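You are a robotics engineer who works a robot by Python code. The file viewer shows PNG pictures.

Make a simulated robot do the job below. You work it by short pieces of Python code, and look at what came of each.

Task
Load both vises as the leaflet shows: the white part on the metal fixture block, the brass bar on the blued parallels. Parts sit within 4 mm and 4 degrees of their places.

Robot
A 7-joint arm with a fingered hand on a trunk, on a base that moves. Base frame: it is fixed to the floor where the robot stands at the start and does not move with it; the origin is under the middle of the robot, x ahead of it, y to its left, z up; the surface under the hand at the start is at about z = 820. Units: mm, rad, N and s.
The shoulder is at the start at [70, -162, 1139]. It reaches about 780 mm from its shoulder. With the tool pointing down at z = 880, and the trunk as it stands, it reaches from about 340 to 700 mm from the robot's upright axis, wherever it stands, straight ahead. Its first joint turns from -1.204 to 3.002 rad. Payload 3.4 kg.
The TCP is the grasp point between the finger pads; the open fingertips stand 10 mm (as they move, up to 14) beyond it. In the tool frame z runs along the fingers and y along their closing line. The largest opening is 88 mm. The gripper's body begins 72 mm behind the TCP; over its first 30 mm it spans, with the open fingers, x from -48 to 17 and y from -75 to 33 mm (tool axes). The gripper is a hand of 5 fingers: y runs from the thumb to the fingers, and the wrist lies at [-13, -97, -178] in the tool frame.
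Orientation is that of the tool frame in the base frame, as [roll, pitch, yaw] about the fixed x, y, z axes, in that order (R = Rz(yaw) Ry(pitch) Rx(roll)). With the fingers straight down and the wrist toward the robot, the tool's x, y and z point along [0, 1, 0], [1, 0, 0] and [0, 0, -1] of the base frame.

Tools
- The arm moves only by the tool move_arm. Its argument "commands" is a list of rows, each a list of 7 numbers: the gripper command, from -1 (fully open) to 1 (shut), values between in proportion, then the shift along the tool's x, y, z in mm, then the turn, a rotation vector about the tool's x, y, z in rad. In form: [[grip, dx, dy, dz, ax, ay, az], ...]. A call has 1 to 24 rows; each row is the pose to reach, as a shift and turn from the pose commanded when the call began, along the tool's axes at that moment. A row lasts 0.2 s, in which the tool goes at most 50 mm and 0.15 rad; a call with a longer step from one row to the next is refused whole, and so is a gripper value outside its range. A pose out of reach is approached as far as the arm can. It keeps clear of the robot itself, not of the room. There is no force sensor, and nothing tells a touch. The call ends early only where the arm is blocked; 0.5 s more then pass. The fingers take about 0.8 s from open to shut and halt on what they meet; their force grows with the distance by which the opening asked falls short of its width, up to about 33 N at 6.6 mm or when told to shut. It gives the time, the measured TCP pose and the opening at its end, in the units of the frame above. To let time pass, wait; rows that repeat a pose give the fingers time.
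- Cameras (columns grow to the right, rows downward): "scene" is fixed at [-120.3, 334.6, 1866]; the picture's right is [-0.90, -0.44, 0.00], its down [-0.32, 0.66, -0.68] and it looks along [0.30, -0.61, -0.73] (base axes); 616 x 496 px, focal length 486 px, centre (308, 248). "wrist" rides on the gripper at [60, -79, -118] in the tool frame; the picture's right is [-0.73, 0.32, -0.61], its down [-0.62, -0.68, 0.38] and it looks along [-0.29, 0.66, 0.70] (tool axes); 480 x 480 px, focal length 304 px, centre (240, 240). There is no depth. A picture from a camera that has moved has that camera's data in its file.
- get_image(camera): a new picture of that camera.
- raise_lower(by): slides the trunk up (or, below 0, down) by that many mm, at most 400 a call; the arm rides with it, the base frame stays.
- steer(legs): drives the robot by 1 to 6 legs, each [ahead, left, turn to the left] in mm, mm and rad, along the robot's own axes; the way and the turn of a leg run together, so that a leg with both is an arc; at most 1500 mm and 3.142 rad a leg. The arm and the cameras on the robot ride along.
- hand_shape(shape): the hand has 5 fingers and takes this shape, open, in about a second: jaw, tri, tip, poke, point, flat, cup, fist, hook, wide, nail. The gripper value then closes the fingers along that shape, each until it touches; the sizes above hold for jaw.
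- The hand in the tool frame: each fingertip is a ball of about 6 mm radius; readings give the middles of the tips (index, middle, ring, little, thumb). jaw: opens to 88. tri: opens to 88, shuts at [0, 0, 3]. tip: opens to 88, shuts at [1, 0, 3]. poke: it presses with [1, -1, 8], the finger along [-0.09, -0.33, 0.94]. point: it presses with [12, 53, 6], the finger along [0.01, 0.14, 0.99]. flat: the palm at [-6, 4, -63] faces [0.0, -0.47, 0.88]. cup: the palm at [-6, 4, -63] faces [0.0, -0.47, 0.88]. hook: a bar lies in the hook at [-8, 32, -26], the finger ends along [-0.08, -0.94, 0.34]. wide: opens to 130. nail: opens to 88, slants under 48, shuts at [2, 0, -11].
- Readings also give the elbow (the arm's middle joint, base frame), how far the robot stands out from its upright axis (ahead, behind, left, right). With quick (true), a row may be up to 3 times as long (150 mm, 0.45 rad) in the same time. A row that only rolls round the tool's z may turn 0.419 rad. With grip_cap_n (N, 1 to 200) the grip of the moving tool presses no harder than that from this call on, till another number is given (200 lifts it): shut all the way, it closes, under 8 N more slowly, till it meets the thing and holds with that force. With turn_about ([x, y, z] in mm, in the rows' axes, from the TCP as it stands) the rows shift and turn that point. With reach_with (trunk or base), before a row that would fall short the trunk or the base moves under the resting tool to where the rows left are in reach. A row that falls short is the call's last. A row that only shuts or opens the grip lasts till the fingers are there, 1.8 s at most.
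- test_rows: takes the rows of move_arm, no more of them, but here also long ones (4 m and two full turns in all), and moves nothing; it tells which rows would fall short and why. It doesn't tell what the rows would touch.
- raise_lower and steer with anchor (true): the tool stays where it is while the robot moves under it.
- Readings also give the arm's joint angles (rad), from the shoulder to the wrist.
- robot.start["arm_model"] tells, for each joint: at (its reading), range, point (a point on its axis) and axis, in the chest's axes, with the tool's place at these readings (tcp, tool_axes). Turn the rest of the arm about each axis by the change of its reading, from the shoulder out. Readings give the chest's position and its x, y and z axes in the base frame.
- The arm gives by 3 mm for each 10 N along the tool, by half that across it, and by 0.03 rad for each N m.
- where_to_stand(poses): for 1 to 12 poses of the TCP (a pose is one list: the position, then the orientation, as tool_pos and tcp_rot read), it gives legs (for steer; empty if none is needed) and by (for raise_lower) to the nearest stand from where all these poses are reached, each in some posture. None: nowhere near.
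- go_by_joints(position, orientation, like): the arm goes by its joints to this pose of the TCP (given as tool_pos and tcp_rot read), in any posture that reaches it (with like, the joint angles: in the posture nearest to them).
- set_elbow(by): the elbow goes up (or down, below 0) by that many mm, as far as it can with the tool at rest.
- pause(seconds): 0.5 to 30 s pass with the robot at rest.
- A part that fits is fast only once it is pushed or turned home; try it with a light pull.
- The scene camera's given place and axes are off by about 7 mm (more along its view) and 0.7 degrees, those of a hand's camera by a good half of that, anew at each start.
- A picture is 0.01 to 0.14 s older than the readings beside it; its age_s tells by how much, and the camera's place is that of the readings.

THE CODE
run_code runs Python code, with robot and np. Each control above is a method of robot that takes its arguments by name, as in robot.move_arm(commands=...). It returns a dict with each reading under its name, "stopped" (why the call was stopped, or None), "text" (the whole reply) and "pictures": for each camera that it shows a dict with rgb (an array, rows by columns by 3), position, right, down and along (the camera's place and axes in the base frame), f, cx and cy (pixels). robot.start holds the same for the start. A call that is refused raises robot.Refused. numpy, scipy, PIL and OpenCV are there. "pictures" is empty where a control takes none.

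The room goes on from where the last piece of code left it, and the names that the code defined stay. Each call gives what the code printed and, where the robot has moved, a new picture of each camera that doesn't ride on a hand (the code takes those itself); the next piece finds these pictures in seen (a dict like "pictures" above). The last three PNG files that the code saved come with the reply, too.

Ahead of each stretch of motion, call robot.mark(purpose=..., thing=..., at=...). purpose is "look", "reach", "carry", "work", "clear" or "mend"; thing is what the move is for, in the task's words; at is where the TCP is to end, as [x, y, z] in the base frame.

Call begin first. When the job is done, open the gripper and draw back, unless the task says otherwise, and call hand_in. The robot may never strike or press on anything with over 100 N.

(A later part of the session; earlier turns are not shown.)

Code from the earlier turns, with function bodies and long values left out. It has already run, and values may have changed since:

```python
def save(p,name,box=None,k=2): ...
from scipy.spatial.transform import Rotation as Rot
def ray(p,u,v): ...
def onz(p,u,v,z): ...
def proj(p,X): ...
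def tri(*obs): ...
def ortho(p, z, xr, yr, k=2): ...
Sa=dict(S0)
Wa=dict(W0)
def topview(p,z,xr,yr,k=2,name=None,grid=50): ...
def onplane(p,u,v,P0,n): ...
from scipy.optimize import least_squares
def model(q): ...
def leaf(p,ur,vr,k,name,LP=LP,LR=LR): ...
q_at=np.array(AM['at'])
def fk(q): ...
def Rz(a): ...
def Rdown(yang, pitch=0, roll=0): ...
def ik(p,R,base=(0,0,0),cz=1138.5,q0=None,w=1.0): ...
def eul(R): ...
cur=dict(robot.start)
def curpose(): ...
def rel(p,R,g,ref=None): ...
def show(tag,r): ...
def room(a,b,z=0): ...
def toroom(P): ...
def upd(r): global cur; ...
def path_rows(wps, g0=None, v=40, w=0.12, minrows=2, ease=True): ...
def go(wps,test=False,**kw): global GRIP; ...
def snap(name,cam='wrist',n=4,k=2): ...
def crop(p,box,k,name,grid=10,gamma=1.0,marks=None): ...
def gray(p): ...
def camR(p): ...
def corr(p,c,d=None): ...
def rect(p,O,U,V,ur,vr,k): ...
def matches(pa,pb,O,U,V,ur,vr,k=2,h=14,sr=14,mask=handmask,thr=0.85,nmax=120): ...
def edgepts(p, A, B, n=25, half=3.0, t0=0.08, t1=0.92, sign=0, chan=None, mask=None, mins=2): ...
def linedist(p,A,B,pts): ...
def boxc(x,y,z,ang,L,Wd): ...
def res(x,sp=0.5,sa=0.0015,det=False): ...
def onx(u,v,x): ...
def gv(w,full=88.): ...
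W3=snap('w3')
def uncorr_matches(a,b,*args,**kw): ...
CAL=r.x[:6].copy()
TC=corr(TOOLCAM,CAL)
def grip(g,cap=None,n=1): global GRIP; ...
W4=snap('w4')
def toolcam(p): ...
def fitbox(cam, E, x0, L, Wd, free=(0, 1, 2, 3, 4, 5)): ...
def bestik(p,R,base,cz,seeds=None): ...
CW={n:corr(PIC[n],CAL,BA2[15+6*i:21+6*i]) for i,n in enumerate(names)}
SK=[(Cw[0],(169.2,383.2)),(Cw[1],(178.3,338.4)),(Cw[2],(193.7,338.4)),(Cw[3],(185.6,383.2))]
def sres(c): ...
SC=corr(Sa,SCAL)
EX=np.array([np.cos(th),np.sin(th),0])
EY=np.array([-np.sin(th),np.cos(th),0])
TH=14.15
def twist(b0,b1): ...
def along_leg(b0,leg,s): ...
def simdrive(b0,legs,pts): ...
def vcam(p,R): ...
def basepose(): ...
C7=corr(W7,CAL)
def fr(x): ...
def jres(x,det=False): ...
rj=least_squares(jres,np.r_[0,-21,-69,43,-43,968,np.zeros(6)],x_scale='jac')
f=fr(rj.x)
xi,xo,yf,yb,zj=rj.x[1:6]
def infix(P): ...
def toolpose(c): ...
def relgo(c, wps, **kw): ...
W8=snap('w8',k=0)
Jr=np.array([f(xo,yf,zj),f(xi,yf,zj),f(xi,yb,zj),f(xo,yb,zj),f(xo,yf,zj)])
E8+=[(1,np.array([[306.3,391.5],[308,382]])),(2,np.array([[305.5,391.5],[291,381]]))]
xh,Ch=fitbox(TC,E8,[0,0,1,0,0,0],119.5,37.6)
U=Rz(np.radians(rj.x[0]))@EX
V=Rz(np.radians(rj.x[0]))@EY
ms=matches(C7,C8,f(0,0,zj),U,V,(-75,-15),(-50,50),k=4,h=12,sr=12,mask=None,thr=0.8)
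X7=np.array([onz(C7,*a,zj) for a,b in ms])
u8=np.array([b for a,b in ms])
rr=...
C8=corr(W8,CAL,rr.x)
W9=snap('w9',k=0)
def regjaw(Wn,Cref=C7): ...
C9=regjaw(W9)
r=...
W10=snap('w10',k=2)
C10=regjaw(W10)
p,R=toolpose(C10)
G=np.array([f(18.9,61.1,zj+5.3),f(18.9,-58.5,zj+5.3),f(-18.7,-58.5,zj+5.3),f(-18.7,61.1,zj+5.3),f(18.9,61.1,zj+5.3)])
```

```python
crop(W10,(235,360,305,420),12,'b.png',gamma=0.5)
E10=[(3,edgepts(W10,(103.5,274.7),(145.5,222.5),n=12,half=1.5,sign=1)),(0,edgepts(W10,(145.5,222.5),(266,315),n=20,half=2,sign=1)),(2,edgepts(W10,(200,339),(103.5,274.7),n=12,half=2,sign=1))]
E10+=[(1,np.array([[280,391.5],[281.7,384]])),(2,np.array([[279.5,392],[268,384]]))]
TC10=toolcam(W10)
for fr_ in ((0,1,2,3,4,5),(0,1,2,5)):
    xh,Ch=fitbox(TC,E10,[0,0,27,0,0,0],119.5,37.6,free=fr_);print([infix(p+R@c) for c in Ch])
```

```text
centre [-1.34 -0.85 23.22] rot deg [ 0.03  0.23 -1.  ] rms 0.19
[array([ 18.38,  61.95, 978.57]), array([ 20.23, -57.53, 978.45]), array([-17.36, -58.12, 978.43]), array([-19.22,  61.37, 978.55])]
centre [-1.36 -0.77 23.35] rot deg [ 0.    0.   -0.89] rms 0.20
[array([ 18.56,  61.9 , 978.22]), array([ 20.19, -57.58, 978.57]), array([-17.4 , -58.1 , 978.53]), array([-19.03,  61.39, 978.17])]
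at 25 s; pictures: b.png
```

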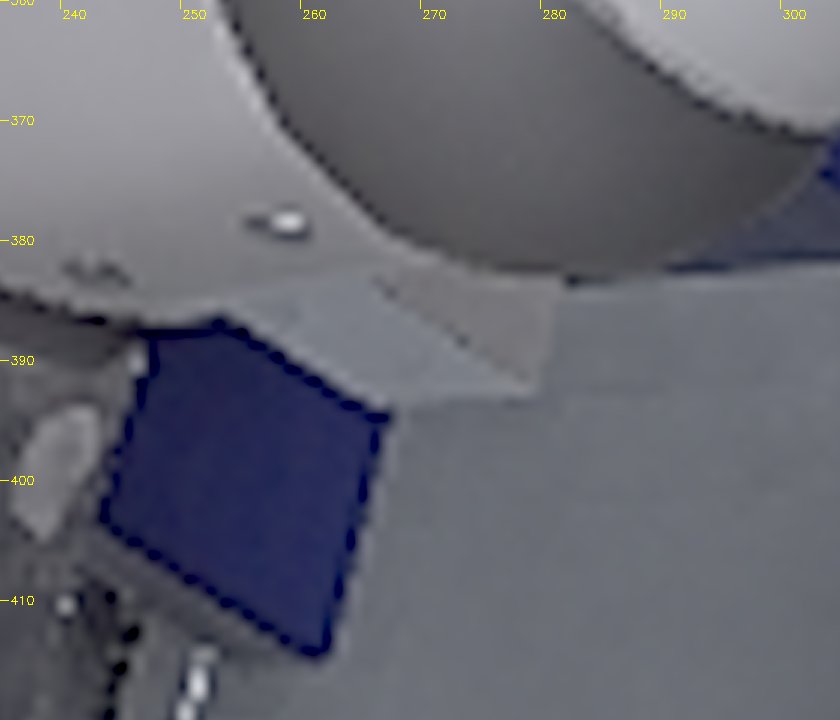

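```python
C3=CW['w3'];C0=CW['w0'];C4=corr(W4,CAL)
crop(W3,(0,0,130,240),5,'a.png',gamma=0.6);crop(Wa,(0,265,70,420),7,'b.png',gamma=0.6);crop(W4,(0,0,140,200),5,'c.png',gamma=0.6)
print('w4 joints: index DIP',onx(245,238,14),'PIP',onx(271,213.5,15),'thumb IP',onx(222.5,346,8),W4['tips'])
print('w3 joints: index DIP',onx(253,226,14),'PIP',onx(276,207.5,15),'thumb IP',onx(216,365,8),W3['tips'])
seeds=[q_at,np.array([1.5,0.8,-1.8,1.7,0.9,-1.0,1.4]),np.array([1.4,0.8,-1.7,1.6,2.0,-1.05,-1.0]),np.array([2.0,0.1,-2.4,2.1,1.5,-1.3,2.8])]
for (bx,by,h) in ((0,0,0),(0,0,-15),(-30,-60,10),(0,150,-20),(0,250,-35)):
    b=room(bx,by);B=(b[0],b[1],np.radians(h))
    for nm,P,ya in (('P1',[371,44,838],128),('P1',[371,44,838],-52),('P2',[367,120,838],98),('P2',[367,120,838],-82)):
        show((bx,by,h,nm,ya),bestik(P,Rdown(ya),B,1138,seeds))
```

```text
w4 joints: index DIP [14.   27.46 -8.13] PIP [ 15.    33.94 -27.49] thumb IP [  8.   -34.99 -18.44] [[7.5, 21.9, 4.1], [-7.4, 22.1, 3.1], [-21.2, -6.0, -48.9], [-30.8, -6.8, -54.9], [0.1, -22.9, 2.3]]
w3 joints: index DIP [ 14.    35.48 -11.23] PIP [ 15.    37.   -30.11] thumb IP [  8.   -42.84 -19.18] [[6.9, 36.0, 3.6], [-6.9, 35.9, 3.6], [-20.8, -5.1, -45.9], [-30.5, -5.8, -52.0], [0.8, -37.7, 3.8]]
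(0, 0, 0, 'P1', 128) [ 1.37  0.44 -1.73  1.73  1.94 -1.01 -1.13] err 0.0 marg 0.41 elb [ 355. -265. 1076.] wr [ 440.  -25. 1016.]
(0, 0, 0, 'P1', -52) [ 1.89 -0.28 -2.29  1.91  1.53 -1.35  3.  ] err 0.1 marg 0.00 elb [ 352.  -56. 1211.] wr [ 301.  113. 1016.]
(0, 0, 0, 'P2', 98) [ 1.36  0.32 -1.75  1.84  1.44 -0.75 -0.21] err 0.0 marg 0.66 elb [ 364. -229. 1070.] wr [ 393.   26. 1016.]
(0, 0, 0, 'P2', -82) [ 1.83 -0.4  -2.27  1.45  1.97 -1.41  3.  ] err 35.0 marg 0.00 elb [ 340.  -19. 1192.] wr [ 362.  184. 1027.]
(0, 0, -15, 'P1', 128) [ 1.39  0.08 -1.76  1.5   2.03 -1.08 -1.27] err 0.0 marg 0.33 elb [ 320. -250. 1077.] wr [ 440.  -25. 1016.]
(0, 0, -15, 'P1', -52) [ 1.82 -0.4  -2.17  1.78  1.43 -1.41  2.82] err 16.5 marg 0.00 elb [ 324. -105. 1190.] wr [ 306.   95. 1021.]
(0, 0, -15, 'P2', 98) [ 1.27  0.01 -1.66  1.62  1.52 -0.89 -0.43] err 0.0 marg 0.41 elb [ 317. -224. 1044.] wr [ 393.   26. 1016.]
(0, 0, -15, 'P2', -82) [ 1.77 -0.4  -2.09  1.56  1.72 -1.41  3.  ] err 86.9 marg 0.00 elb [ 326. -105. 1178.] wr [ 350.  117. 1039.]
(-30, -60, 10, 'P1', 128) [ 1.35  0.46 -1.68  1.69  1.89 -0.98 -1.02] err 0.0 marg 0.44 elb [ 378. -274. 1071.] wr [ 440.  -25. 1016.]
(-30, -60, 10, 'P1', -52) [ 1.91 -0.3  -2.36  1.75  1.69 -1.3   2.96] err 0.0 marg 0.04 elb [ 338.  -54. 1216.] wr [ 301.  113. 1016.]
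(-30, -60, 10, 'P2', 98) [ 1.37  0.32 -1.75  1.75  1.39 -0.73 -0.09] err 0.0 marg 0.68 elb [ 384. -230. 1073.] wr [ 393.   26. 1016.]
(-30, -60, 10, 'P2', -82) [ 1.81 -0.4  -2.34  1.3   2.07 -1.41  3.  ] err 32.9 marg 0.00 elb [ 326.  -26. 1185.] wr [ 352.  180. 1025.]
(0, 150, -20, 'P1', 128) [ 1.47  0.24 -1.86  1.34  2.23 -1.25 -1.69] err 0.0 marg 0.17 elb [ 244. -177. 1100.] wr [ 440.  -25. 1016.]
(0, 150, -20, 'P1', -52) [ 1.88 -0.17 -2.33  1.91  1.25 -1.27  2.71] err 0.0 marg 0.14 elb [ 273.  -60. 1211.] wr [ 301.  113. 1016.]
(0, 150, -20, 'P2', 98) [ 1.33  0.26 -1.68  1.6   1.83 -0.95 -0.89] err 0.0 marg 0.47 elb [ 235. -178. 1063.] wr [ 393.   26. 1016.]
(0, 150, -20, 'P2', -82) [ 1.82 -0.4  -2.25  1.56  1.71 -1.41  2.91] err 12.4 marg 0.00 elb [ 277.   11. 1190.] wr [ 339.  201. 1019.]
(0, 250, -35, 'P1', 128) [ 1.62 -0.21 -2.44  0.77  2.86 -1.41 -2.29] err 7.8 marg 0.00 elb [ 196.  -34. 1131.] wr [ 432.  -23. 1017.]
(0, 250, -35, 'P1', -52) [ 1.78 -0.12 -2.24  1.71  1.1  -1.23  2.32] err 0.0 marg 0.18 elb [ 184.  -53. 1183.] wr [ 301.  113. 1016.]
(0, 250, -35, 'P2', 98) [ 1.37  0.03 -1.71  1.18  2.09 -1.15 -1.35] err 0.0 marg 0.27 elb [ 163.  -87. 1074.] wr [ 393.   26. 1016.]
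(0, 250, -35, 'P2', -82) [ 1.76 -0.4  -2.21  1.45  1.53 -1.41  2.65] err 13.2 marg 0.00 elb [ 209.   31. 1175.] wr [ 335.  201. 1019.]
at 25 s; pictures: a.png, b.png, c.png
```

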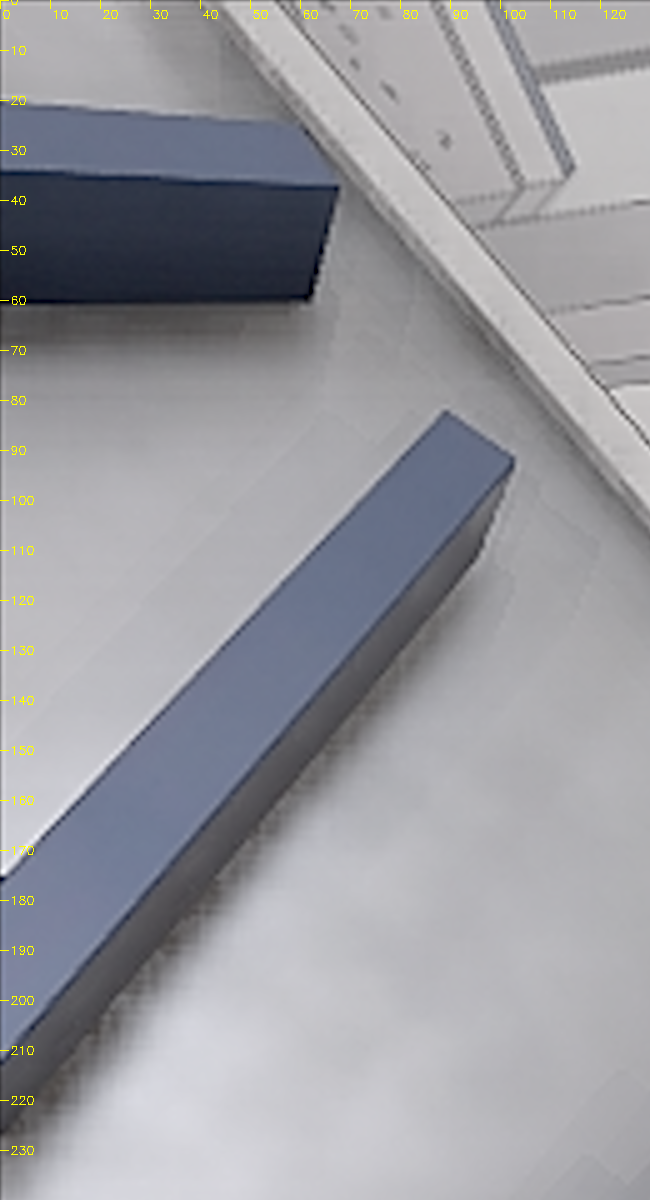

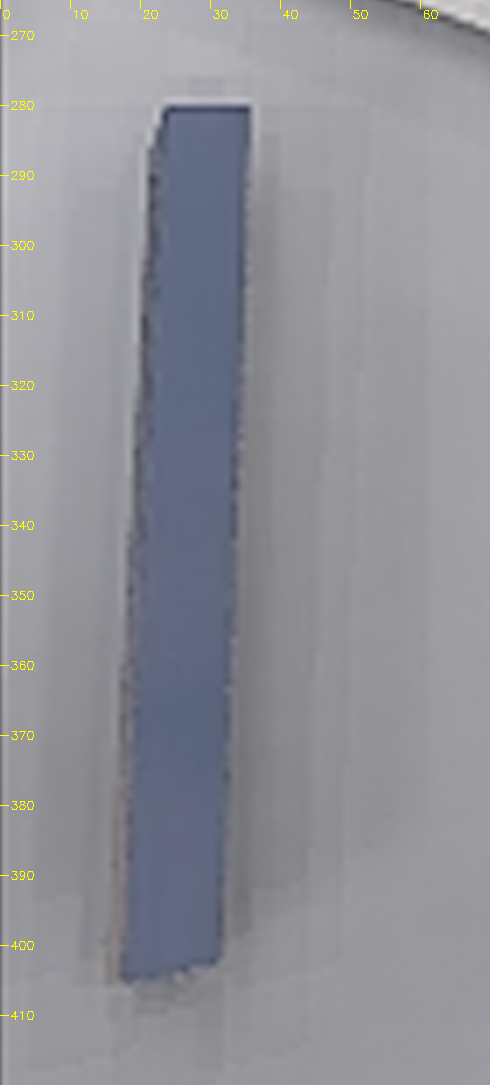

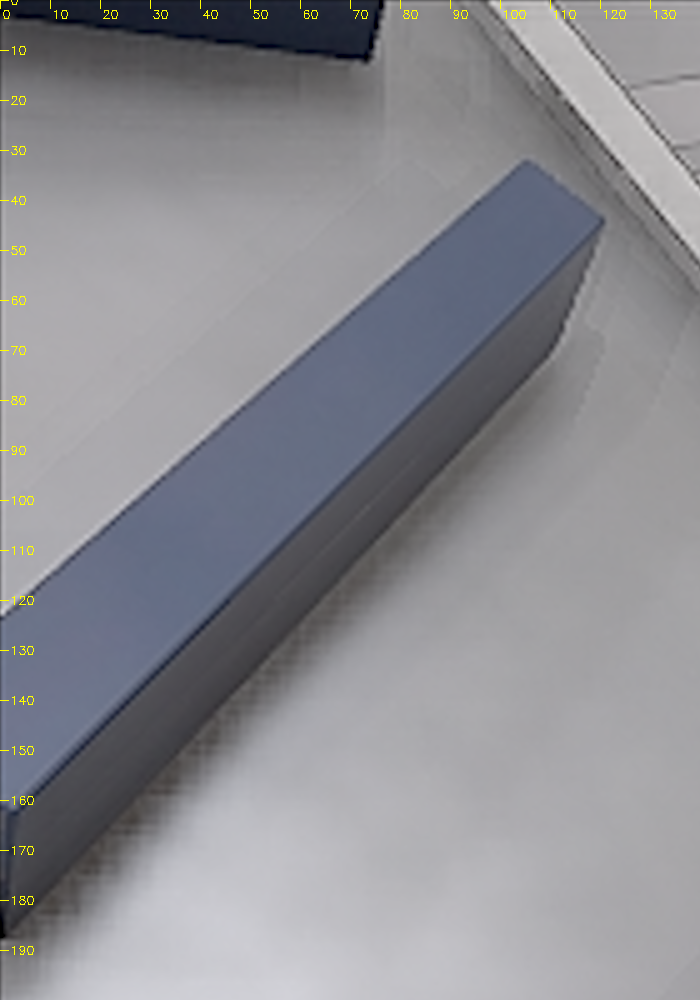

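```python
a=tri((C0,23.5,280),(C3,89,82),(C4,105.3,31.7));b=tri((C0,35.7,280),(C3,103,91.5),(C4,121,44));c=tri((C0,31.3,402.7),(C4,1.5,162.5))
print(a,b,c,sep='\n');print('w',np.linalg.norm(a[0]-b[0]),'L',np.linalg.norm(b[0]-c[0]))
def height(cam,P,uv):
    r=least_squares(lambda h:proj(cam,P-[0,0,h[0]])-uv,[15.]);return r.x,r.fun
print(height(C4,b[0],(110.5,71)),height(C4,c[0],(1,187)),height(C3,b[0],(95.5,112)))
zt=np.mean([a[0][2],b[0][2]])
P1c=np.array([onz(C0,*uv,zt) for uv in ((23.5,280),(35.7,280),(31.3,402.7),(17.3,405))]);print(P1c,P1c.mean(0),np.degrees(np.arctan2(*(P1c[0]+P1c[1]-P1c[2]-P1c[3])[1::-1])))
q=[onz(C3,*uv,zt) for uv in ((59,25),(68,37),(0,34),(0,20.5))];print(np.array(q),np.degrees(np.arctan2(*(q[1]-q[2])[1::-1])),height(C3,q[1],(62.3,60)))
print(onz(SC,121.2,430.8,zt),onz(SC,164.5,447.5,zt),onz(SC,134.5,413,zt),onz(SC,182.5,404.7,zt))
```

```text
(array([405.55,  82.97, 839.78]), [array([ 0.58, -0.13]), array([ 0.95, -0.11]), array([-1.93, -0.37])])
(array([410.91,  75.62, 840.18]), [array([ 0.39, -0.07]), array([1.1 , 0.13]), array([-1.79, -0.52])])
(array([329.8 ,  12.3 , 840.34]), [array([ 0.7 , -0.55]), array([-1.98, -0.16])])
w 9.105170230355082 L 102.89238950073381
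(array([19.]), array([-1.89, -0.75])) (array([16.64]), array([-3.96, -0.41])) (array([19.11]), array([0.27, 0.11]))
[[405.14  83.21 839.98]
 [410.73  75.83 839.98]
 [329.3   12.45 839.98]
 [324.1   20.09 839.98]] [367.32  47.9  839.98] 37.90508787464757
[[406.75 124.75 839.98]
 [408.1  116.1  839.98]
 [370.14 111.63 839.98]
 [374.   121.08 839.98]] 6.701285374997869 (array([18.15]), array([-0., -0.]))
[408.66 122.36 839.98] [304.82 109.91 839.98] [409.37  78.81 839.98] [327.46  16.69 839.98]
at 25 s; pictures: none, as the robot has not moved
```

```python
def chest(p,ya,B=None,**kw):
    B=basepose() if B is None else B
    return np.r_[B[:2],0]+Rz(B[2])@np.array(p,float),Rdown(ya+np.degrees(B[2]),**kw)
BS=np.r_[room(-40,-20)[:2],np.radians(-8)]
pc=np.array([365,-105,1025.]);rr=bestik(pc,Rdown(80),(0,0,0),1138);show('carry',rr)
b0=basepose();simdrive(b0,[twist(b0,BS)],[pc,rr[3],rr[4]])
show('P1',bestik([367,48,838],Rdown(128),BS,1138));show('P2',bestik([357,115,838],Rdown(97),BS,1138))
P,R=chest(pc,80);print(toroom(P))
go([(room(-112,-960,1015),Rdown(18),gv(45)),(P,R,gv(34))],test=True)
```

```text
carry [ 1.83  1.12 -1.62  2.25  1.96 -1.02 -0.31] err 0.0 marg 0.27 elb [ 225. -426. 1178.] wr [ 360. -203. 1203.]
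0.12 [-173. -327.] h -38 [[-32.0, -680.0], [-372.0, -766.0], [-112.0, -736.0]]
0.25 [-144. -288.] h -34 [[23.0, -630.0], [-310.0, -740.0], [-53.0, -692.0]]
0.38 [-119. -247.] h -29 [[73.0, -575.0], [-250.0, -711.0], [3.0, -643.0]]
0.50 [ -96. -204.] h -25 [[120.0, -517.0], [-192.0, -676.0], [54.0, -590.0]]
0.62 [ -77. -160.] h -21 [[162.0, -456.0], [-137.0, -638.0], [102.0, -533.0]]
0.75 [ -61. -114.] h -17 [[199.0, -391.0], [-86.0, -595.0], [145.0, -473.0]]
0.88 [-49. -68.] h -12 [[231.0, -324.0], [-37.0, -549.0], [184.0, -409.0]]
1.00 [-40. -20.] h -8 [[258.0, -255.0], [8.0, -499.0], [218.0, -344.0]]
P1 [ 1.38  0.11 -1.73  1.39  2.05 -1.1  -1.28] err 0.0 marg 0.32 elb [ 313. -244. 1075.] wr [ 436.  -21. 1016.]
P2 [ 1.27  0.06 -1.64  1.57  1.51 -0.88 -0.4 ] err 0.0 marg 0.46 elb [ 307. -230. 1046.] wr [ 381.   20. 1016.]
[ -90.39 -726.38 1025.  ]
9 every row is in reach
fingertips at the last pose, as now bent (base frame): [[114.0, -701.0, 1023.0], [122.0, -712.0, 1023.0], [100.0, -747.0, 1073.0], [105.0, -755.0, 1079.0], [65.0, -747.0, 1025.0]]
at 25 s; pictures: scene
```

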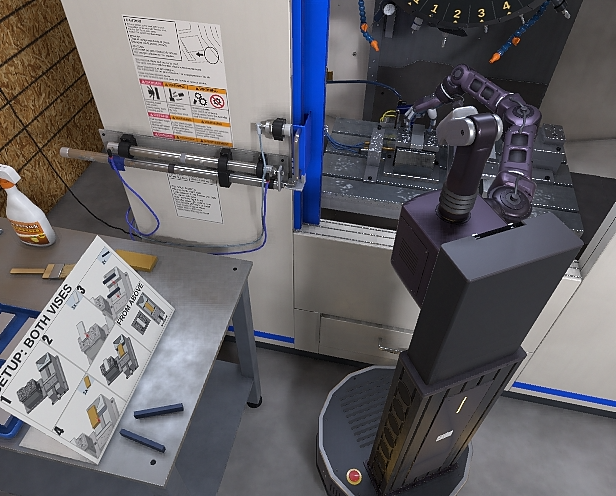

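```python
pc=np.array([358,-105,1025.]);P,R=chest(pc,80)
robot.mark(purpose='clear',thing='white part',at=list(P))
go([(room(-112,-960,1015),Rdown(18),gv(45)),(P,R,gv(34))])
W11=snap('w11',k=0)
BS=np.r_[room(-55,-10)[:2],np.radians(-7)]
robot.mark(purpose='reach',thing='first blued parallel',at=[367.3,47.9,838])
upd(robot.steer(legs=[twist(np.array(cur['robot x, y, heading']),BS)]))
W12=snap('w12');S12=snap('s12','scene',k=0);crop(S12,(380,95,510,215),8,'a.png',gamma=0.7)
```

```text
t 27.8 stop None pos [  87.  -722.  1027.2] yang 37.02 z [-0. -0. -1.] gap 34.3 q [2.079, 1.094, -1.908, 2.269, 2.016, -0.902, -0.33] elb [-233.5, -861.1, 1210.2] base [-110.2, -401.3, -0.738] chest [-110.1, -403.1, 1139.0]
t 30.6 stop None pos [ 296.8 -174.3 1025.7] yang 71.97 z [ 0. -0. -1.] gap 34.5 q [2.079, 1.094, -1.908, 2.271, 2.012, -0.902, -0.328] elb [115.3, -475.1, 1211.5] base [-50.2, -28.9, -0.132] chest [-47.8, -25.6, 1140.1]
at 31 s; pictures: scene, w12.png, a.png
```

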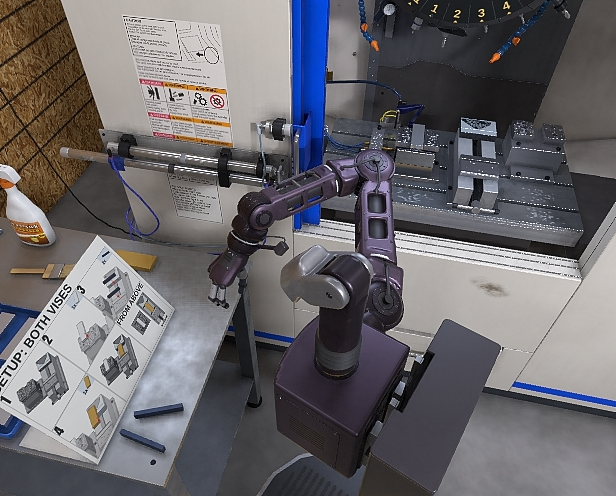

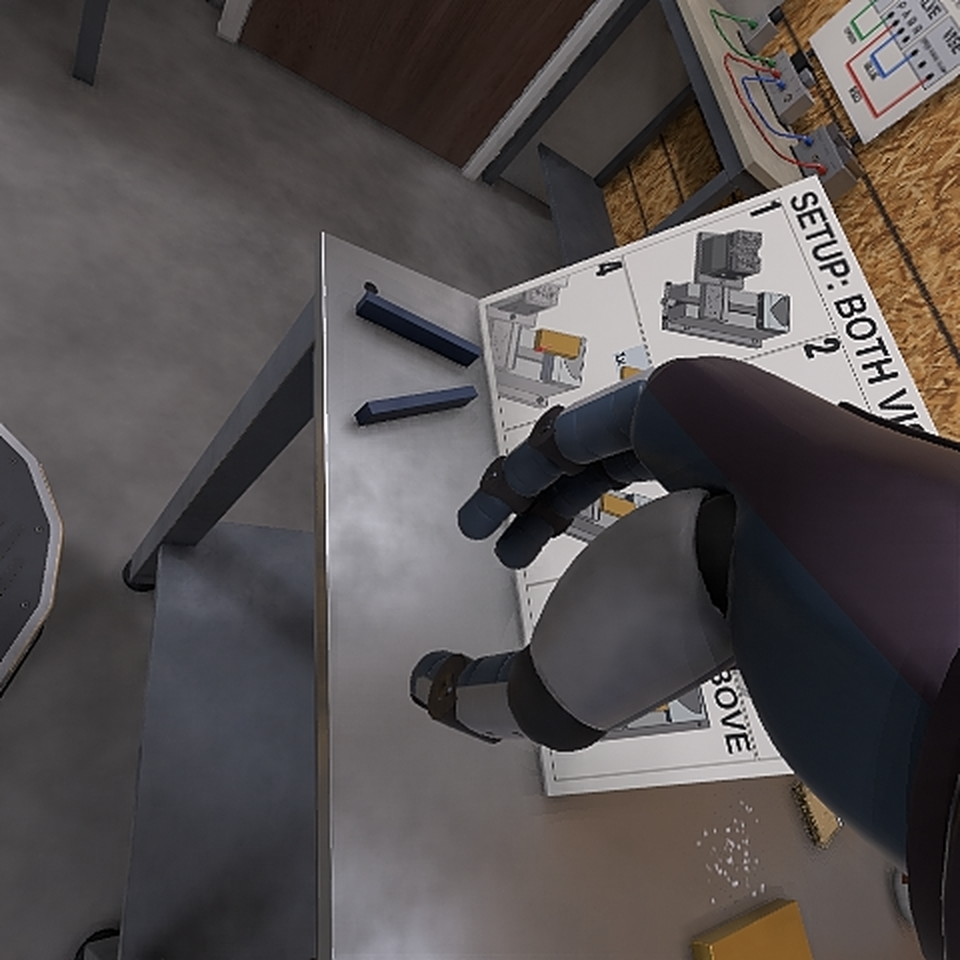

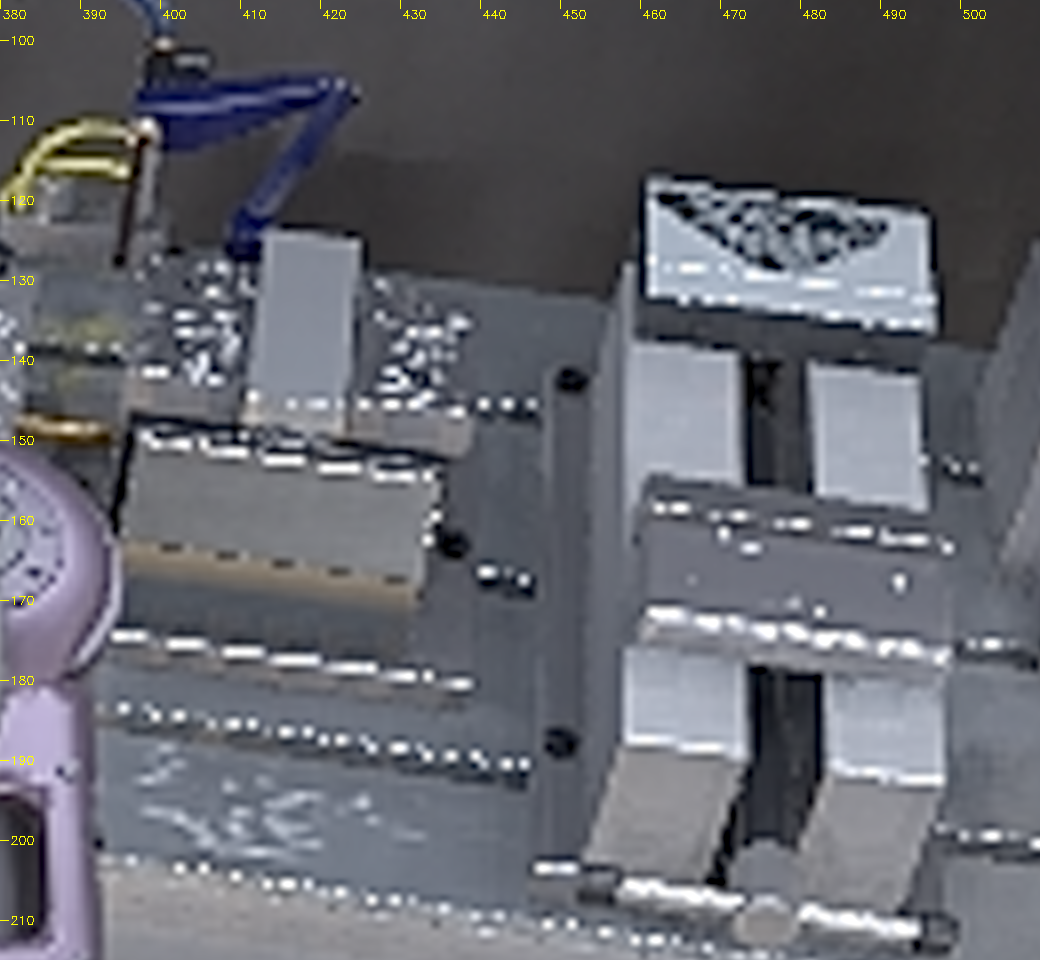

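```python
C12=corr(W12,CAL);print(proj(C12,P1c))
go([([360,20,905],Rdown(118),gv(34)),([367.3,47.9,864],Rdown(127.9),gv(34))],w=0.14)
W13=snap('w13',k=0);C13=corr(W13,CAL);print(cur['fingertips'],proj(C13,P1c))
crop(W13,(60,60,360,420),3,'a.png',gamma=0.7,marks=[proj(C13,P1c[[0,1,2,3,0]])],grid=20)
crop(W12,(165,135,255,225),9,'b.png',gamma=0.7,marks=[proj(C12,P1c[[0,1,2,3,0]])])
```

```text
[[236.18 192.37]
 [238.6  197.59]
 [185.54 206.9 ]
 [183.13 200.68]]
t 33.5 stop None pos [365.8  46.4 863.8] yang 127.96 z [-0.01 -0.   -1.  ] gap 34.5 q [1.471, 0.113, -1.772, 1.37, 2.161, -1.107, -1.314] elb [304.1, -241.7, 1103.0] base [-50.2, -28.9, -0.132] chest [-47.9, -24.6, 1138.3]
[[6.7, 23.9, 3.3], [-7.6, 22.5, 2.9], [-20.4, -6.4, -46.1], [-29.2, -7.0, -50.8], [0.2, -23.2, 2.3]] [[280.13 351.85]
 [276.44 365.76]
 [136.4  264.46]
 [146.75 252.43]]
at 34 s; pictures: scene, a.png, b.png
```

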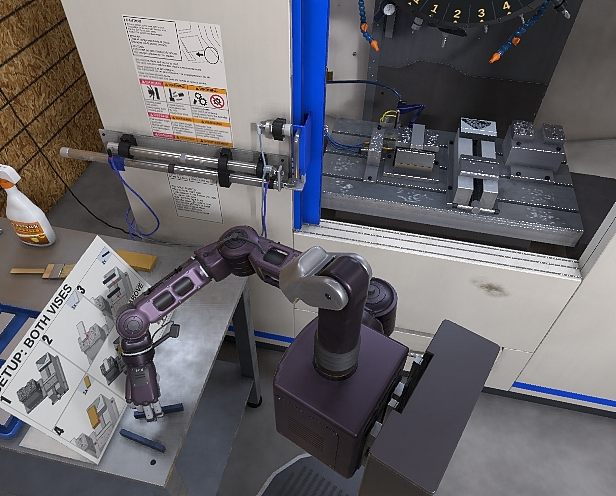

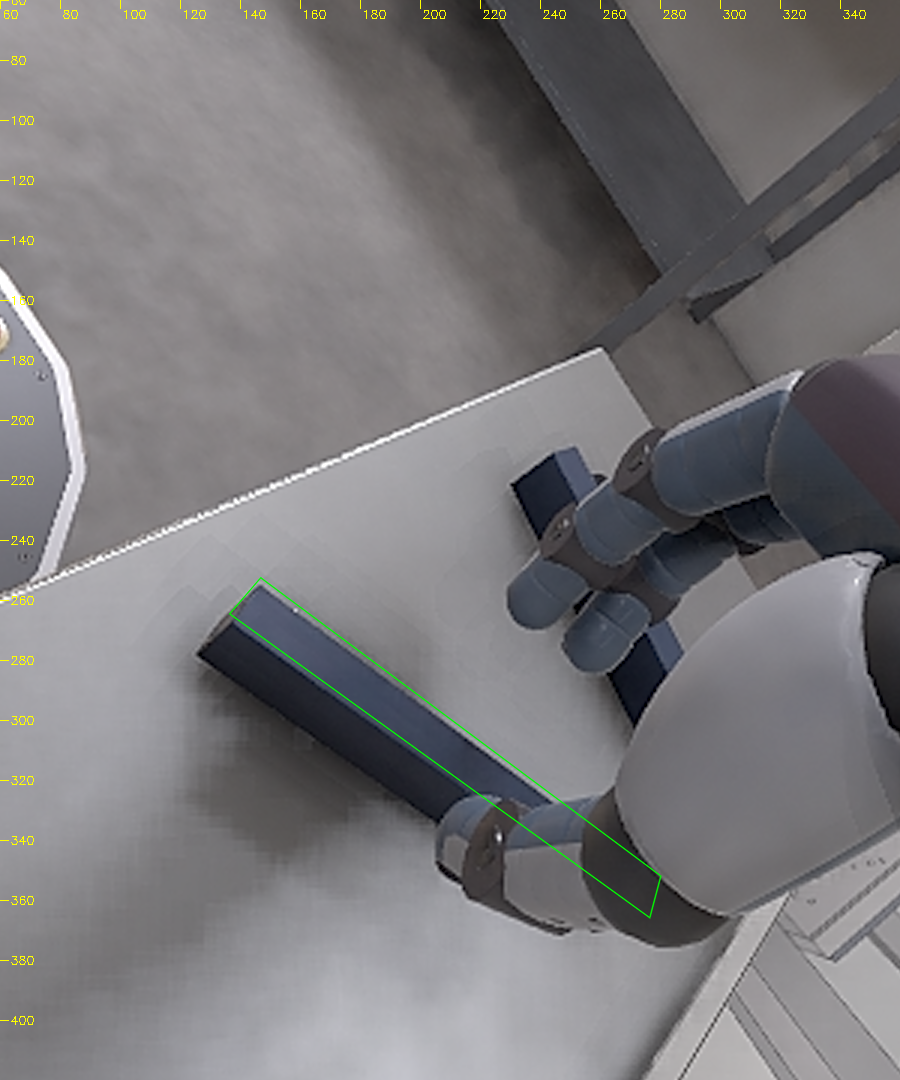

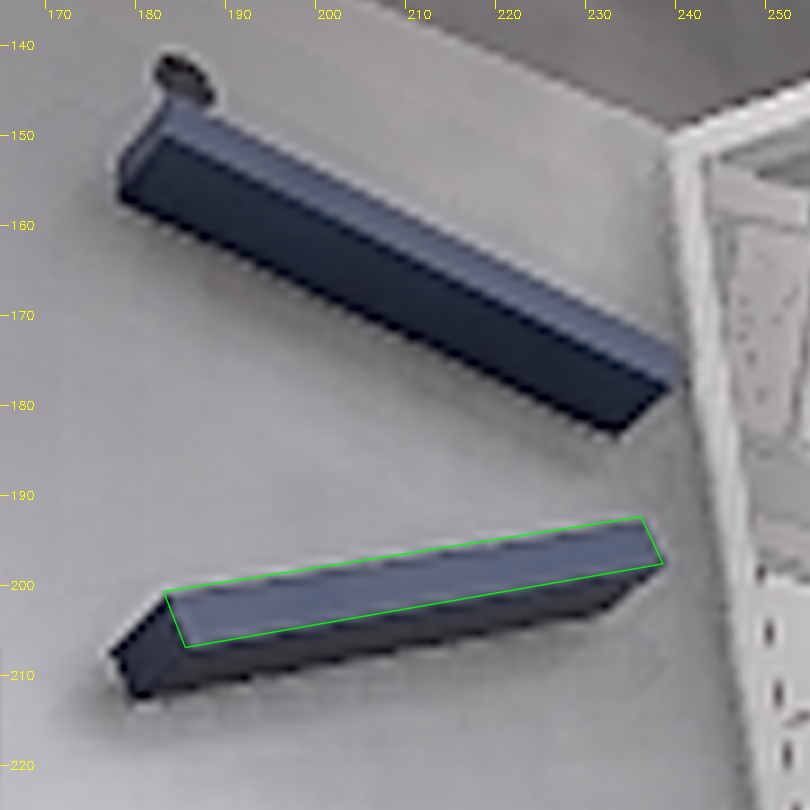

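```python
e=np.array([onz(C13,146.6,254.3,840),onz(C13,135.6,266.3,840)]);print(e,e.mean(0)-P1c[2:].mean(0))
Pg=P1c.mean(0)+0.7*(e.mean(0)-P1c[2:].mean(0));Pg[2]=837.5
relgo(C13,[(Pg,Rdown(127.9),gv(26))],v=16)
grip(1.0,20);print(cur['fingertips'])
W14=snap('w14',k=0)
def barmarks(c=(0,0,-2),L=103,w=9.2,h=18,rv=(0,0,0)):
    loc=np.array([[L/2,w/2,0],[-L/2,w/2,0],[-L/2,-w/2,0],[L/2,-w/2,0]]);Rr=Rot.from_rotvec(rv)
    T=np.array(c)+Rr.apply(loc);B=np.array(c)+Rr.apply(loc+[0,0,h])
    return [proj(TC,T[[1,0,3,2]]),proj(TC,np.array([B[0],B[3],B[2]])),proj(TC,np.array([T[3],B[3]]))]
crop(W14,(110,200,320,390),5.5,'a.png',gamma=0.6,marks=barmarks())
```

```text
[[325.1   19.64 840.  ]
 [330.16  11.72 840.  ]] [ 0.93 -0.59  0.02]
t 34.6 stop None pos [370.6  47.8 837.5] yang 127.91 z [ 0. -0. -1.] gap 25.9 q [1.417, 0.096, -1.784, 1.316, 2.124, -1.091, -1.354] elb [303.6, -233.0, 1083.5] base [-50.2, -28.9, -0.132] chest [-47.9, -24.5, 1138.3]
t 36.4 stop None pos [370.3  47.8 837.8] yang 127.91 z [ 0. -0. -1.] gap 4.5 q [1.417, 0.096, -1.784, 1.318, 2.122, -1.091, -1.353] elb [303.6, -233.0, 1083.5] base [-50.2, -28.9, -0.132] chest [-48.1, -24.6, 1138.3]
[[6.5, 6.7, 3.4], [-7.8, 6.5, 3.3], [-20.8, -5.6, -49.1], [-30.1, -6.4, -55.1], [0.7, -8.6, 1.0]]
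at 36 s; pictures: scene, a.png
```

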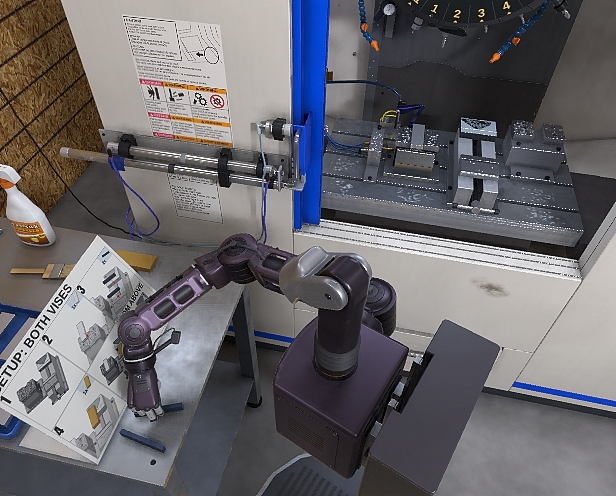

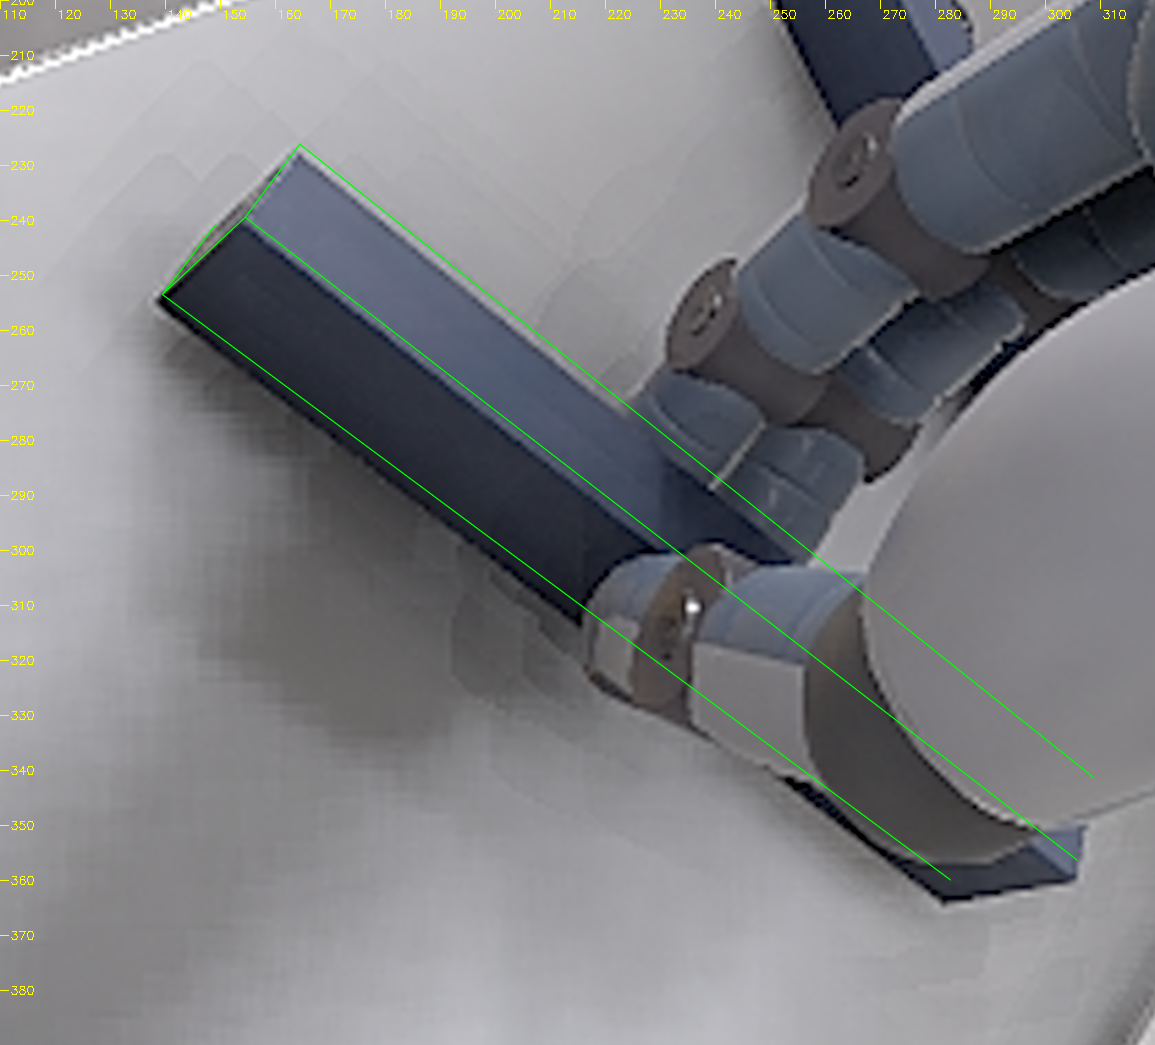

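```python
SK2=SK+[(f(-79.4,0,876),(436.6,163)),(f(-69.2,43.4,969.5),(439,146.8))]
SKold=SK;SK=SK2
rs=least_squares(sres,np.zeros(6),x_scale='jac');SCAL=rs.x;print(np.degrees(SCAL[:3]),SCAL[3:],np.abs(rs.fun).max());SC=corr(Sa,SCAL)
for nm,uv,y in (('farL',(460.6,132.3),-1089),('farR',(497,136.6),-1089),('farLbed',(458.8,137.5),-1089),('nearL',(461,154.2),-965.3),('nearR',(499,158.7),-965.3)):
    print(nm,toroom(onplane(SC,*uv,room(0,y),EY)))
print('right block',[toroom(onplane(SC,*uv,room(0,y),EY)).round(0) for uv,y in (((513,134),-1000),((513,134),-1050),((513,134),-1100))],toroom(onz(SC,518.5,174,866)),toroom(onz(SC,505,165,860)))
for (bx,h) in ((-230,-45),(-260,-45),(-260,-55),(-300,-45),(-200,-55)):
    B=np.r_[room(bx,-362)[:2],np.radians(h)]
    show((bx,h,'far'),bestik(room(-306,-1075,960),Rdown(TH-90),B,1138));show((bx,h,'near'),bestik(room(-306,-985,960),Rdown(TH-90),B,1138))
    show((bx,h,'brass'),bestik(room(-306,-1027,985),Rdown(TH),B,1138))
```

```text
[ 0.1   0.48 -0.42] [3.94 0.67 1.49] 0.9287186808526273
farL [ -253.92 -1089.     966.42]
farR [ -369.41 -1089.     967.27]
farLbed [ -252.85 -1089.     946.2 ]
nearL [-254.66 -965.3   967.02]
nearR [-368.62 -965.3   968.66]
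right block [array([ -391., -1000.,  1038.]), array([ -404., -1050.,  1008.]), array([ -417., -1100.,   977.])] [ -465.06 -1043.87   866.  ] [ -426.66 -1092.99   860.  ]
(-230, -45, 'far') [ 1.73  1.13 -1.81  1.39  1.15 -1.06  0.94] err 0.0 marg 0.35 elb [-279. -869. 1157.] wr [  -70. -1026.  1138.]
(-230, -45, 'near') [ 1.82  1.33 -1.87  1.88  1.01 -1.22  1.2 ] err 0.0 marg 0.19 elb [-337. -847. 1155.] wr [ -92. -939. 1138.]
(-230, -45, 'brass') [ 1.71  1.06 -1.74  0.87  2.27 -1.37 -1.29] err 0.0 marg 0.04 elb [-258. -874. 1158.] wr [ -136. -1106.  1163.]
(-260, -45, 'far') [ 1.75  1.06 -1.85  1.38  1.14 -1.07  1.01] err 0.0 marg 0.34 elb [-287. -881. 1162.] wr [  -70. -1026.  1138.]
(-260, -45, 'near') [ 1.88  1.24 -1.96  1.87  1.02 -1.22  1.29] err 0.0 marg 0.19 elb [-342. -864. 1166.] wr [ -92. -939. 1138.]
(-260, -45, 'brass') [ 1.69  1.02 -1.71  0.91  2.25 -1.34 -1.23] err 0.0 marg 0.08 elb [-274. -883. 1157.] wr [ -136. -1106.  1163.]
(-260, -55, 'far') [ 1.72  0.78 -1.85  1.23  1.2  -1.03  0.98] err 0.0 marg 0.39 elb [-280. -871. 1166.] wr [  -70. -1026.  1138.]
(-260, -55, 'near') [ 1.87  0.95 -2.    1.76  1.07 -1.14  1.33] err 0.0 marg 0.28 elb [-337. -859. 1187.] wr [ -92. -939. 1138.]
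(-260, -55, 'brass') [ 1.65  0.71 -1.68  0.68  2.27 -1.38 -1.29] err 0.0 marg 0.03 elb [-257. -873. 1156.] wr [ -136. -1106.  1163.]
(-300, -45, 'far') [ 1.76  0.96 -1.88  1.35  1.15 -1.08  1.08] err 0.0 marg 0.34 elb [-295. -894. 1167.] wr [  -70. -1026.  1138.]
(-300, -45, 'near') [ 1.92  1.11 -2.04  1.84  1.04 -1.21  1.4 ] err 0.0 marg 0.20 elb [-345. -884. 1182.] wr [ -92. -939. 1138.]
(-300, -45, 'brass') [ 1.67  0.96 -1.68  0.92  2.21 -1.29 -1.15] err 0.0 marg 0.12 elb [-293. -895. 1156.] wr [ -136. -1106.  1163.]
(-200, -55, 'far') [ 1.7   0.92 -1.8   1.26  1.21 -1.01  0.86] err 0.0 marg 0.41 elb [-264. -851. 1159.] wr [  -70. -1026.  1138.]
(-200, -55, 'near') [ 1.83  1.13 -1.91  1.78  1.06 -1.13  1.17] err 0.0 marg 0.29 elb [-328. -828. 1169.] wr [ -92. -939. 1138.]
(-200, -55, 'brass') [ 1.76  0.75 -2.04  0.6   2.57 -1.41 -1.48] err 0.1 marg 0.00 elb [-217. -856. 1172.] wr [ -136. -1106.  1163.]
at 36 s; pictures: none, as the robot has not moved
```

```python
VS=np.r_[room(-235,-362)[:2],np.radians(-52)]
robot.mark(purpose='carry',thing='first blued parallel',at=list(room(-311,-1056,961)))
p,R=curpose();P,Rc=chest([362,-105,1025],76)
go([(p+[-3,-4,45],R,1),(P,Rc,1)],w=0.14)
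W15=snap('w15',k=0);crop(W15,(110,200,320,390),5.5,'a.png',gamma=0.6,marks=barmarks());print(cur['fingertips'])
b0=np.array(cur['robot x, y, heading']);simdrive(b0,[twist(b0,VS)],[[362,-105,0],[225,-430,0]])
```

```text
t 39.0 stop None pos [ 297.3 -175.5 1024.1] yang 68.71 z [-0.    0.01 -1.  ] gap 4.5 q [2.068, 1.114, -1.908, 2.297, 1.953, -0.881, -0.244] elb [111.6, -476.9, 1208.8] base [-50.2, -28.9, -0.132] chest [-49.5, -26.3, 1141.5]
[[7.2, 5.8, 3.0], [-6.9, 5.6, 3.0], [-21.1, -3.9, -55.1], [-29.9, -5.0, -58.5], [1.6, -10.0, 2.2]]
0.12 [-63. -65.] h -13 [[211.0, -324.0], [-60.0, -551.0]]
0.25 [ -74. -114.] h -19 [[173.0, -398.0], [-118.0, -597.0]]
0.38 [ -91. -161.] h -24 [[128.0, -468.0], [-181.0, -638.0]]
0.50 [-111. -206.] h -30 [[76.0, -533.0], [-248.0, -672.0]]
0.62 [-136. -250.] h -35 [[19.0, -593.0], [-317.0, -700.0]]
0.75 [-166. -290.] h -41 [[-44.0, -647.0], [-389.0, -721.0]]
0.88 [-199. -328.] h -46 [[-112.0, -695.0], [-463.0, -735.0]]
1.00 [-235. -362.] h -52 [[-185.0, -736.0], [-537.0, -742.0]]
at 39 s; pictures: scene, a.png
```

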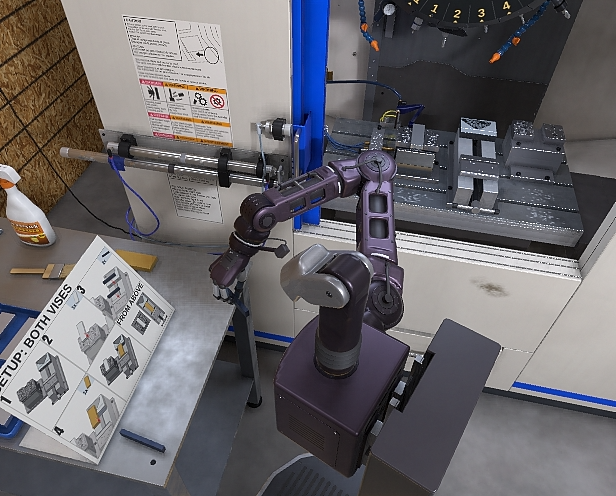

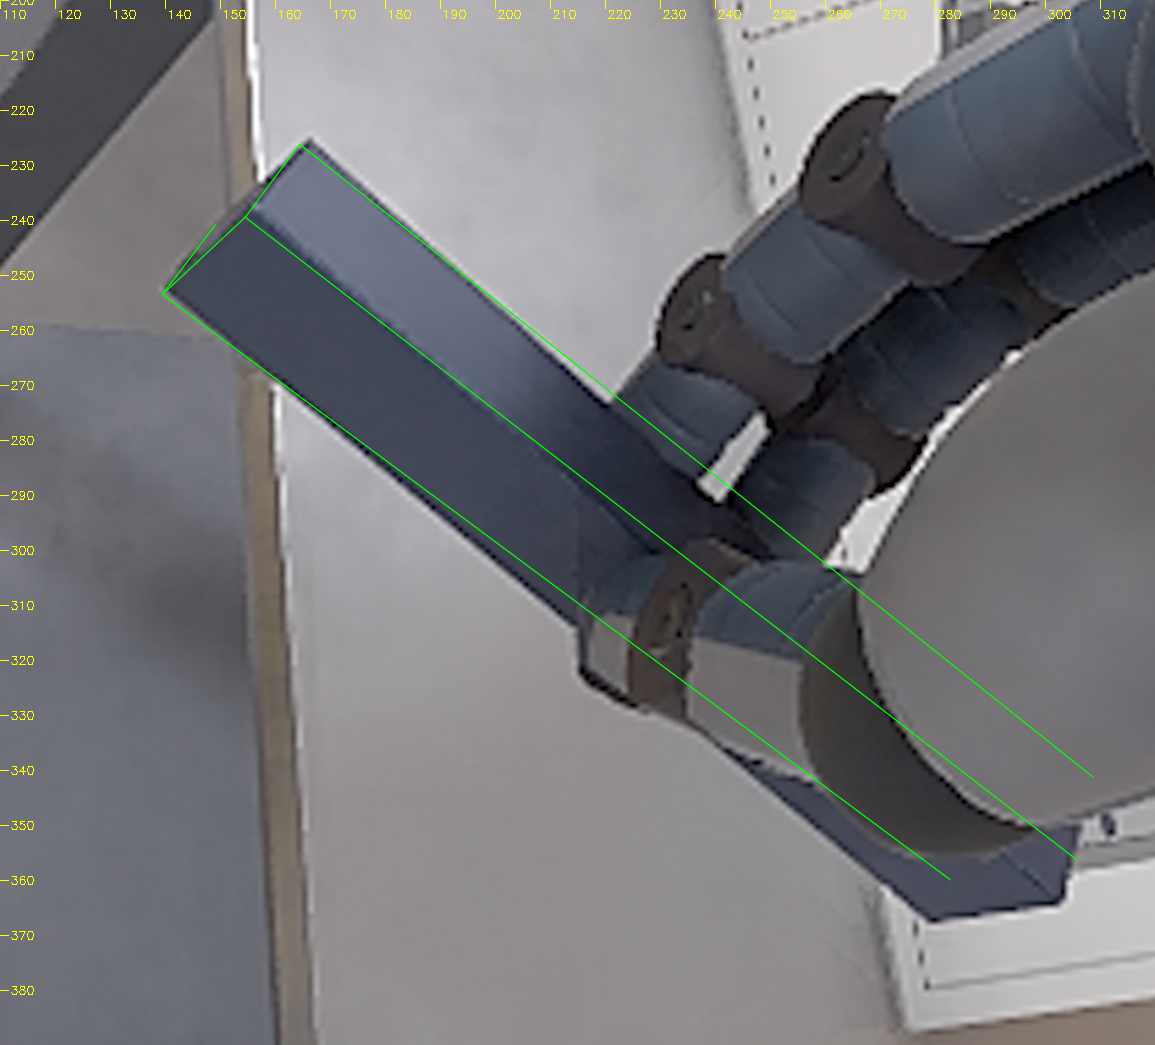

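```python
print('right frame',[toroom(onplane(SC,*uv,room(0,y),EY)).round(0) for uv,y in (((578,258),-720),((612,205),-720),((581,278),-677),((616,228),-677))])
VS=np.r_[room(-185,-362)[:2],np.radians(-54)]
simdrive(b0,[twist(b0,VS)],[[362,-105,0],[225,-430,0]])
upd(robot.steer(legs=[twist(b0,VS)]));print(toroom(curpose()[0]),toroom(np.array(cur['elbow'])))
Rv=Rdown(TH+0.4-90)
def elbows(wps):
    q=np.array(cur['joint angles']);B=basepose();p0,R0=curpose()
    for row in path_rows(wps,w=0.14)[1::2]:
        P=p0+R0@np.array(row[1:4]);R=R0@Rot.from_rotvec(row[4:]).as_matrix();r=ik(P,R,B,cur['chest position'][2],q);q=r[0]
        print(toroom(P).round(0),'m %.2f e %.1f'%(r[2],r[1]),'elb',toroom(r[3]).round(0),'wr',toroom(r[4]).round(0))
wp=[(room(-300,-965,1005),Rv,1)]
elbows(wp);go(wp,test=True,w=0.14)
```

```text
right frame [array([-612., -720.,  838.]), array([-615., -720., 1041.]), array([-628., -677.,  803.]), array([-632., -677., 1004.])]
0.12 [-56. -63.] h -13 [[217.0, -324.0], [-55.0, -549.0]]
0.25 [ -61. -110.] h -19 [[184.0, -397.0], [-109.0, -593.0]]
0.38 [ -70. -157.] h -25 [[144.0, -467.0], [-167.0, -632.0]]
0.50 [ -85. -202.] h -31 [[97.0, -532.0], [-229.0, -665.0]]
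0.62 [-104. -246.] h -37 [[44.0, -592.0], [-294.0, -692.0]]
0.75 [-127. -287.] h -42 [[-15.0, -647.0], [-361.0, -712.0]]
0.88 [-154. -326.] h -48 [[-79.0, -695.0], [-430.0, -725.0]]
1.00 [-185. -362.] h -54 [[-148.0, -737.0], [-500.0, -731.0]]
t 41.9 stop None pos [  47.  -744.5 1022.8] yang 23.10 z [ 0.  0. -1.] gap 4.5 q [2.066, 1.11, -1.909, 2.295, 1.95, -0.881, -0.243] elb [-294.7, -818.6, 1212.5] base [-83.9, -390.2, -0.924] chest [-87.6, -392.1, 1141.2]
[-136.43 -733.4  1022.8 ] [-485.87 -721.72 1212.5 ]
[-155. -760. 1021.] m 0.24 e 0.0 elb [-509. -713. 1176.] wr [-253. -769. 1198.]
[-180. -796. 1018.] m 0.26 e 0.0 elb [-525. -699. 1165.] wr [-277. -778. 1196.]
[-206. -831. 1015.] m 0.30 e 0.0 elb [-534. -689. 1160.] wr [-294. -789. 1193.]
[-231. -867. 1013.] m 0.31 e 0.0 elb [-538. -685. 1160.] wr [-305. -803. 1190.]
[-256. -903. 1010.] m 0.26 e 0.0 elb [-535. -688. 1162.] wr [-311. -822. 1187.]
[-281. -938. 1007.] m 0.21 e 0.0 elb [-528. -695. 1170.] wr [-313. -846. 1185.]
[-300. -965. 1005.] m 0.17 e 0.0 elb [-518. -704. 1179.] wr [-313. -868. 1183.]
14 every row is in reach
fingertips at the last pose, as now bent (base frame): [[-45.0, -1012.0, 1003.0], [-60.0, -1015.0, 1003.0], [-76.0, -1009.0, 1061.0], [-86.0, -1010.0, 1065.0], [-56.0, -998.0, 1004.0]]
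at 42 s; pictures: scene
```

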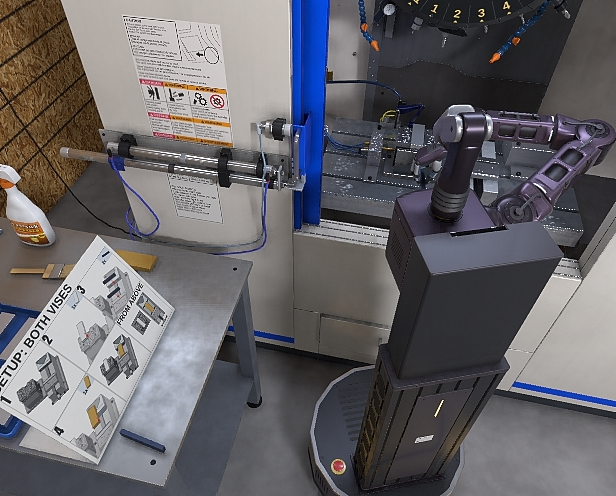

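```python
wp=[(room(-190,-880,1013),Rdown(-28),1),(room(-300,-990,1000),Rv,1)]
elbows(wp)
go(wp,w=0.14);print(toroom(curpose()[0]),toroom(np.array(cur['elbow'])))
W16=snap('w16');C16=corr(W16,CAL)
```

```text
[-148. -766. 1021.] m 0.26 e 0.0 elb [-502. -719. 1177.] wr [-246. -774. 1198.]
[-164. -810. 1018.] m 0.32 e 0.0 elb [-510. -713. 1169.] wr [-261. -792. 1195.]
[-180. -853. 1015.] m 0.38 e 0.0 elb [-511. -713. 1168.] wr [-268. -811. 1193.]
[-203. -893. 1011.] m 0.35 e 0.0 elb [-511. -712. 1169.] wr [-278. -830. 1189.]
[-238. -928. 1007.] m 0.30 e 0.0 elb [-515. -708. 1169.] wr [-294. -848. 1185.]
[-274. -964. 1003.] m 0.25 e 0.0 elb [-513. -710. 1173.] wr [-306. -871. 1181.]
[-300. -990. 1000.] m 0.22 e 0.0 elb [-506. -715. 1178.] wr [-313. -893. 1178.]
t 45.6 stop None pos [  -48.4 -1031.1  1000.5] yang -75.50 z [-0. -0. -1.] gap 4.6 q [2.054, 1.178, -2.068, 1.772, 1.173, -1.136, 1.084] elb [-314.9, -811.6, 1195.3] base [-83.9, -390.3, -0.924] chest [-88.9, -392.7, 1142.7]
[-299.   -987.98 1000.5 ] [-503.75 -709.99 1195.3 ]
at 46 s; pictures: scene, w16.png
```

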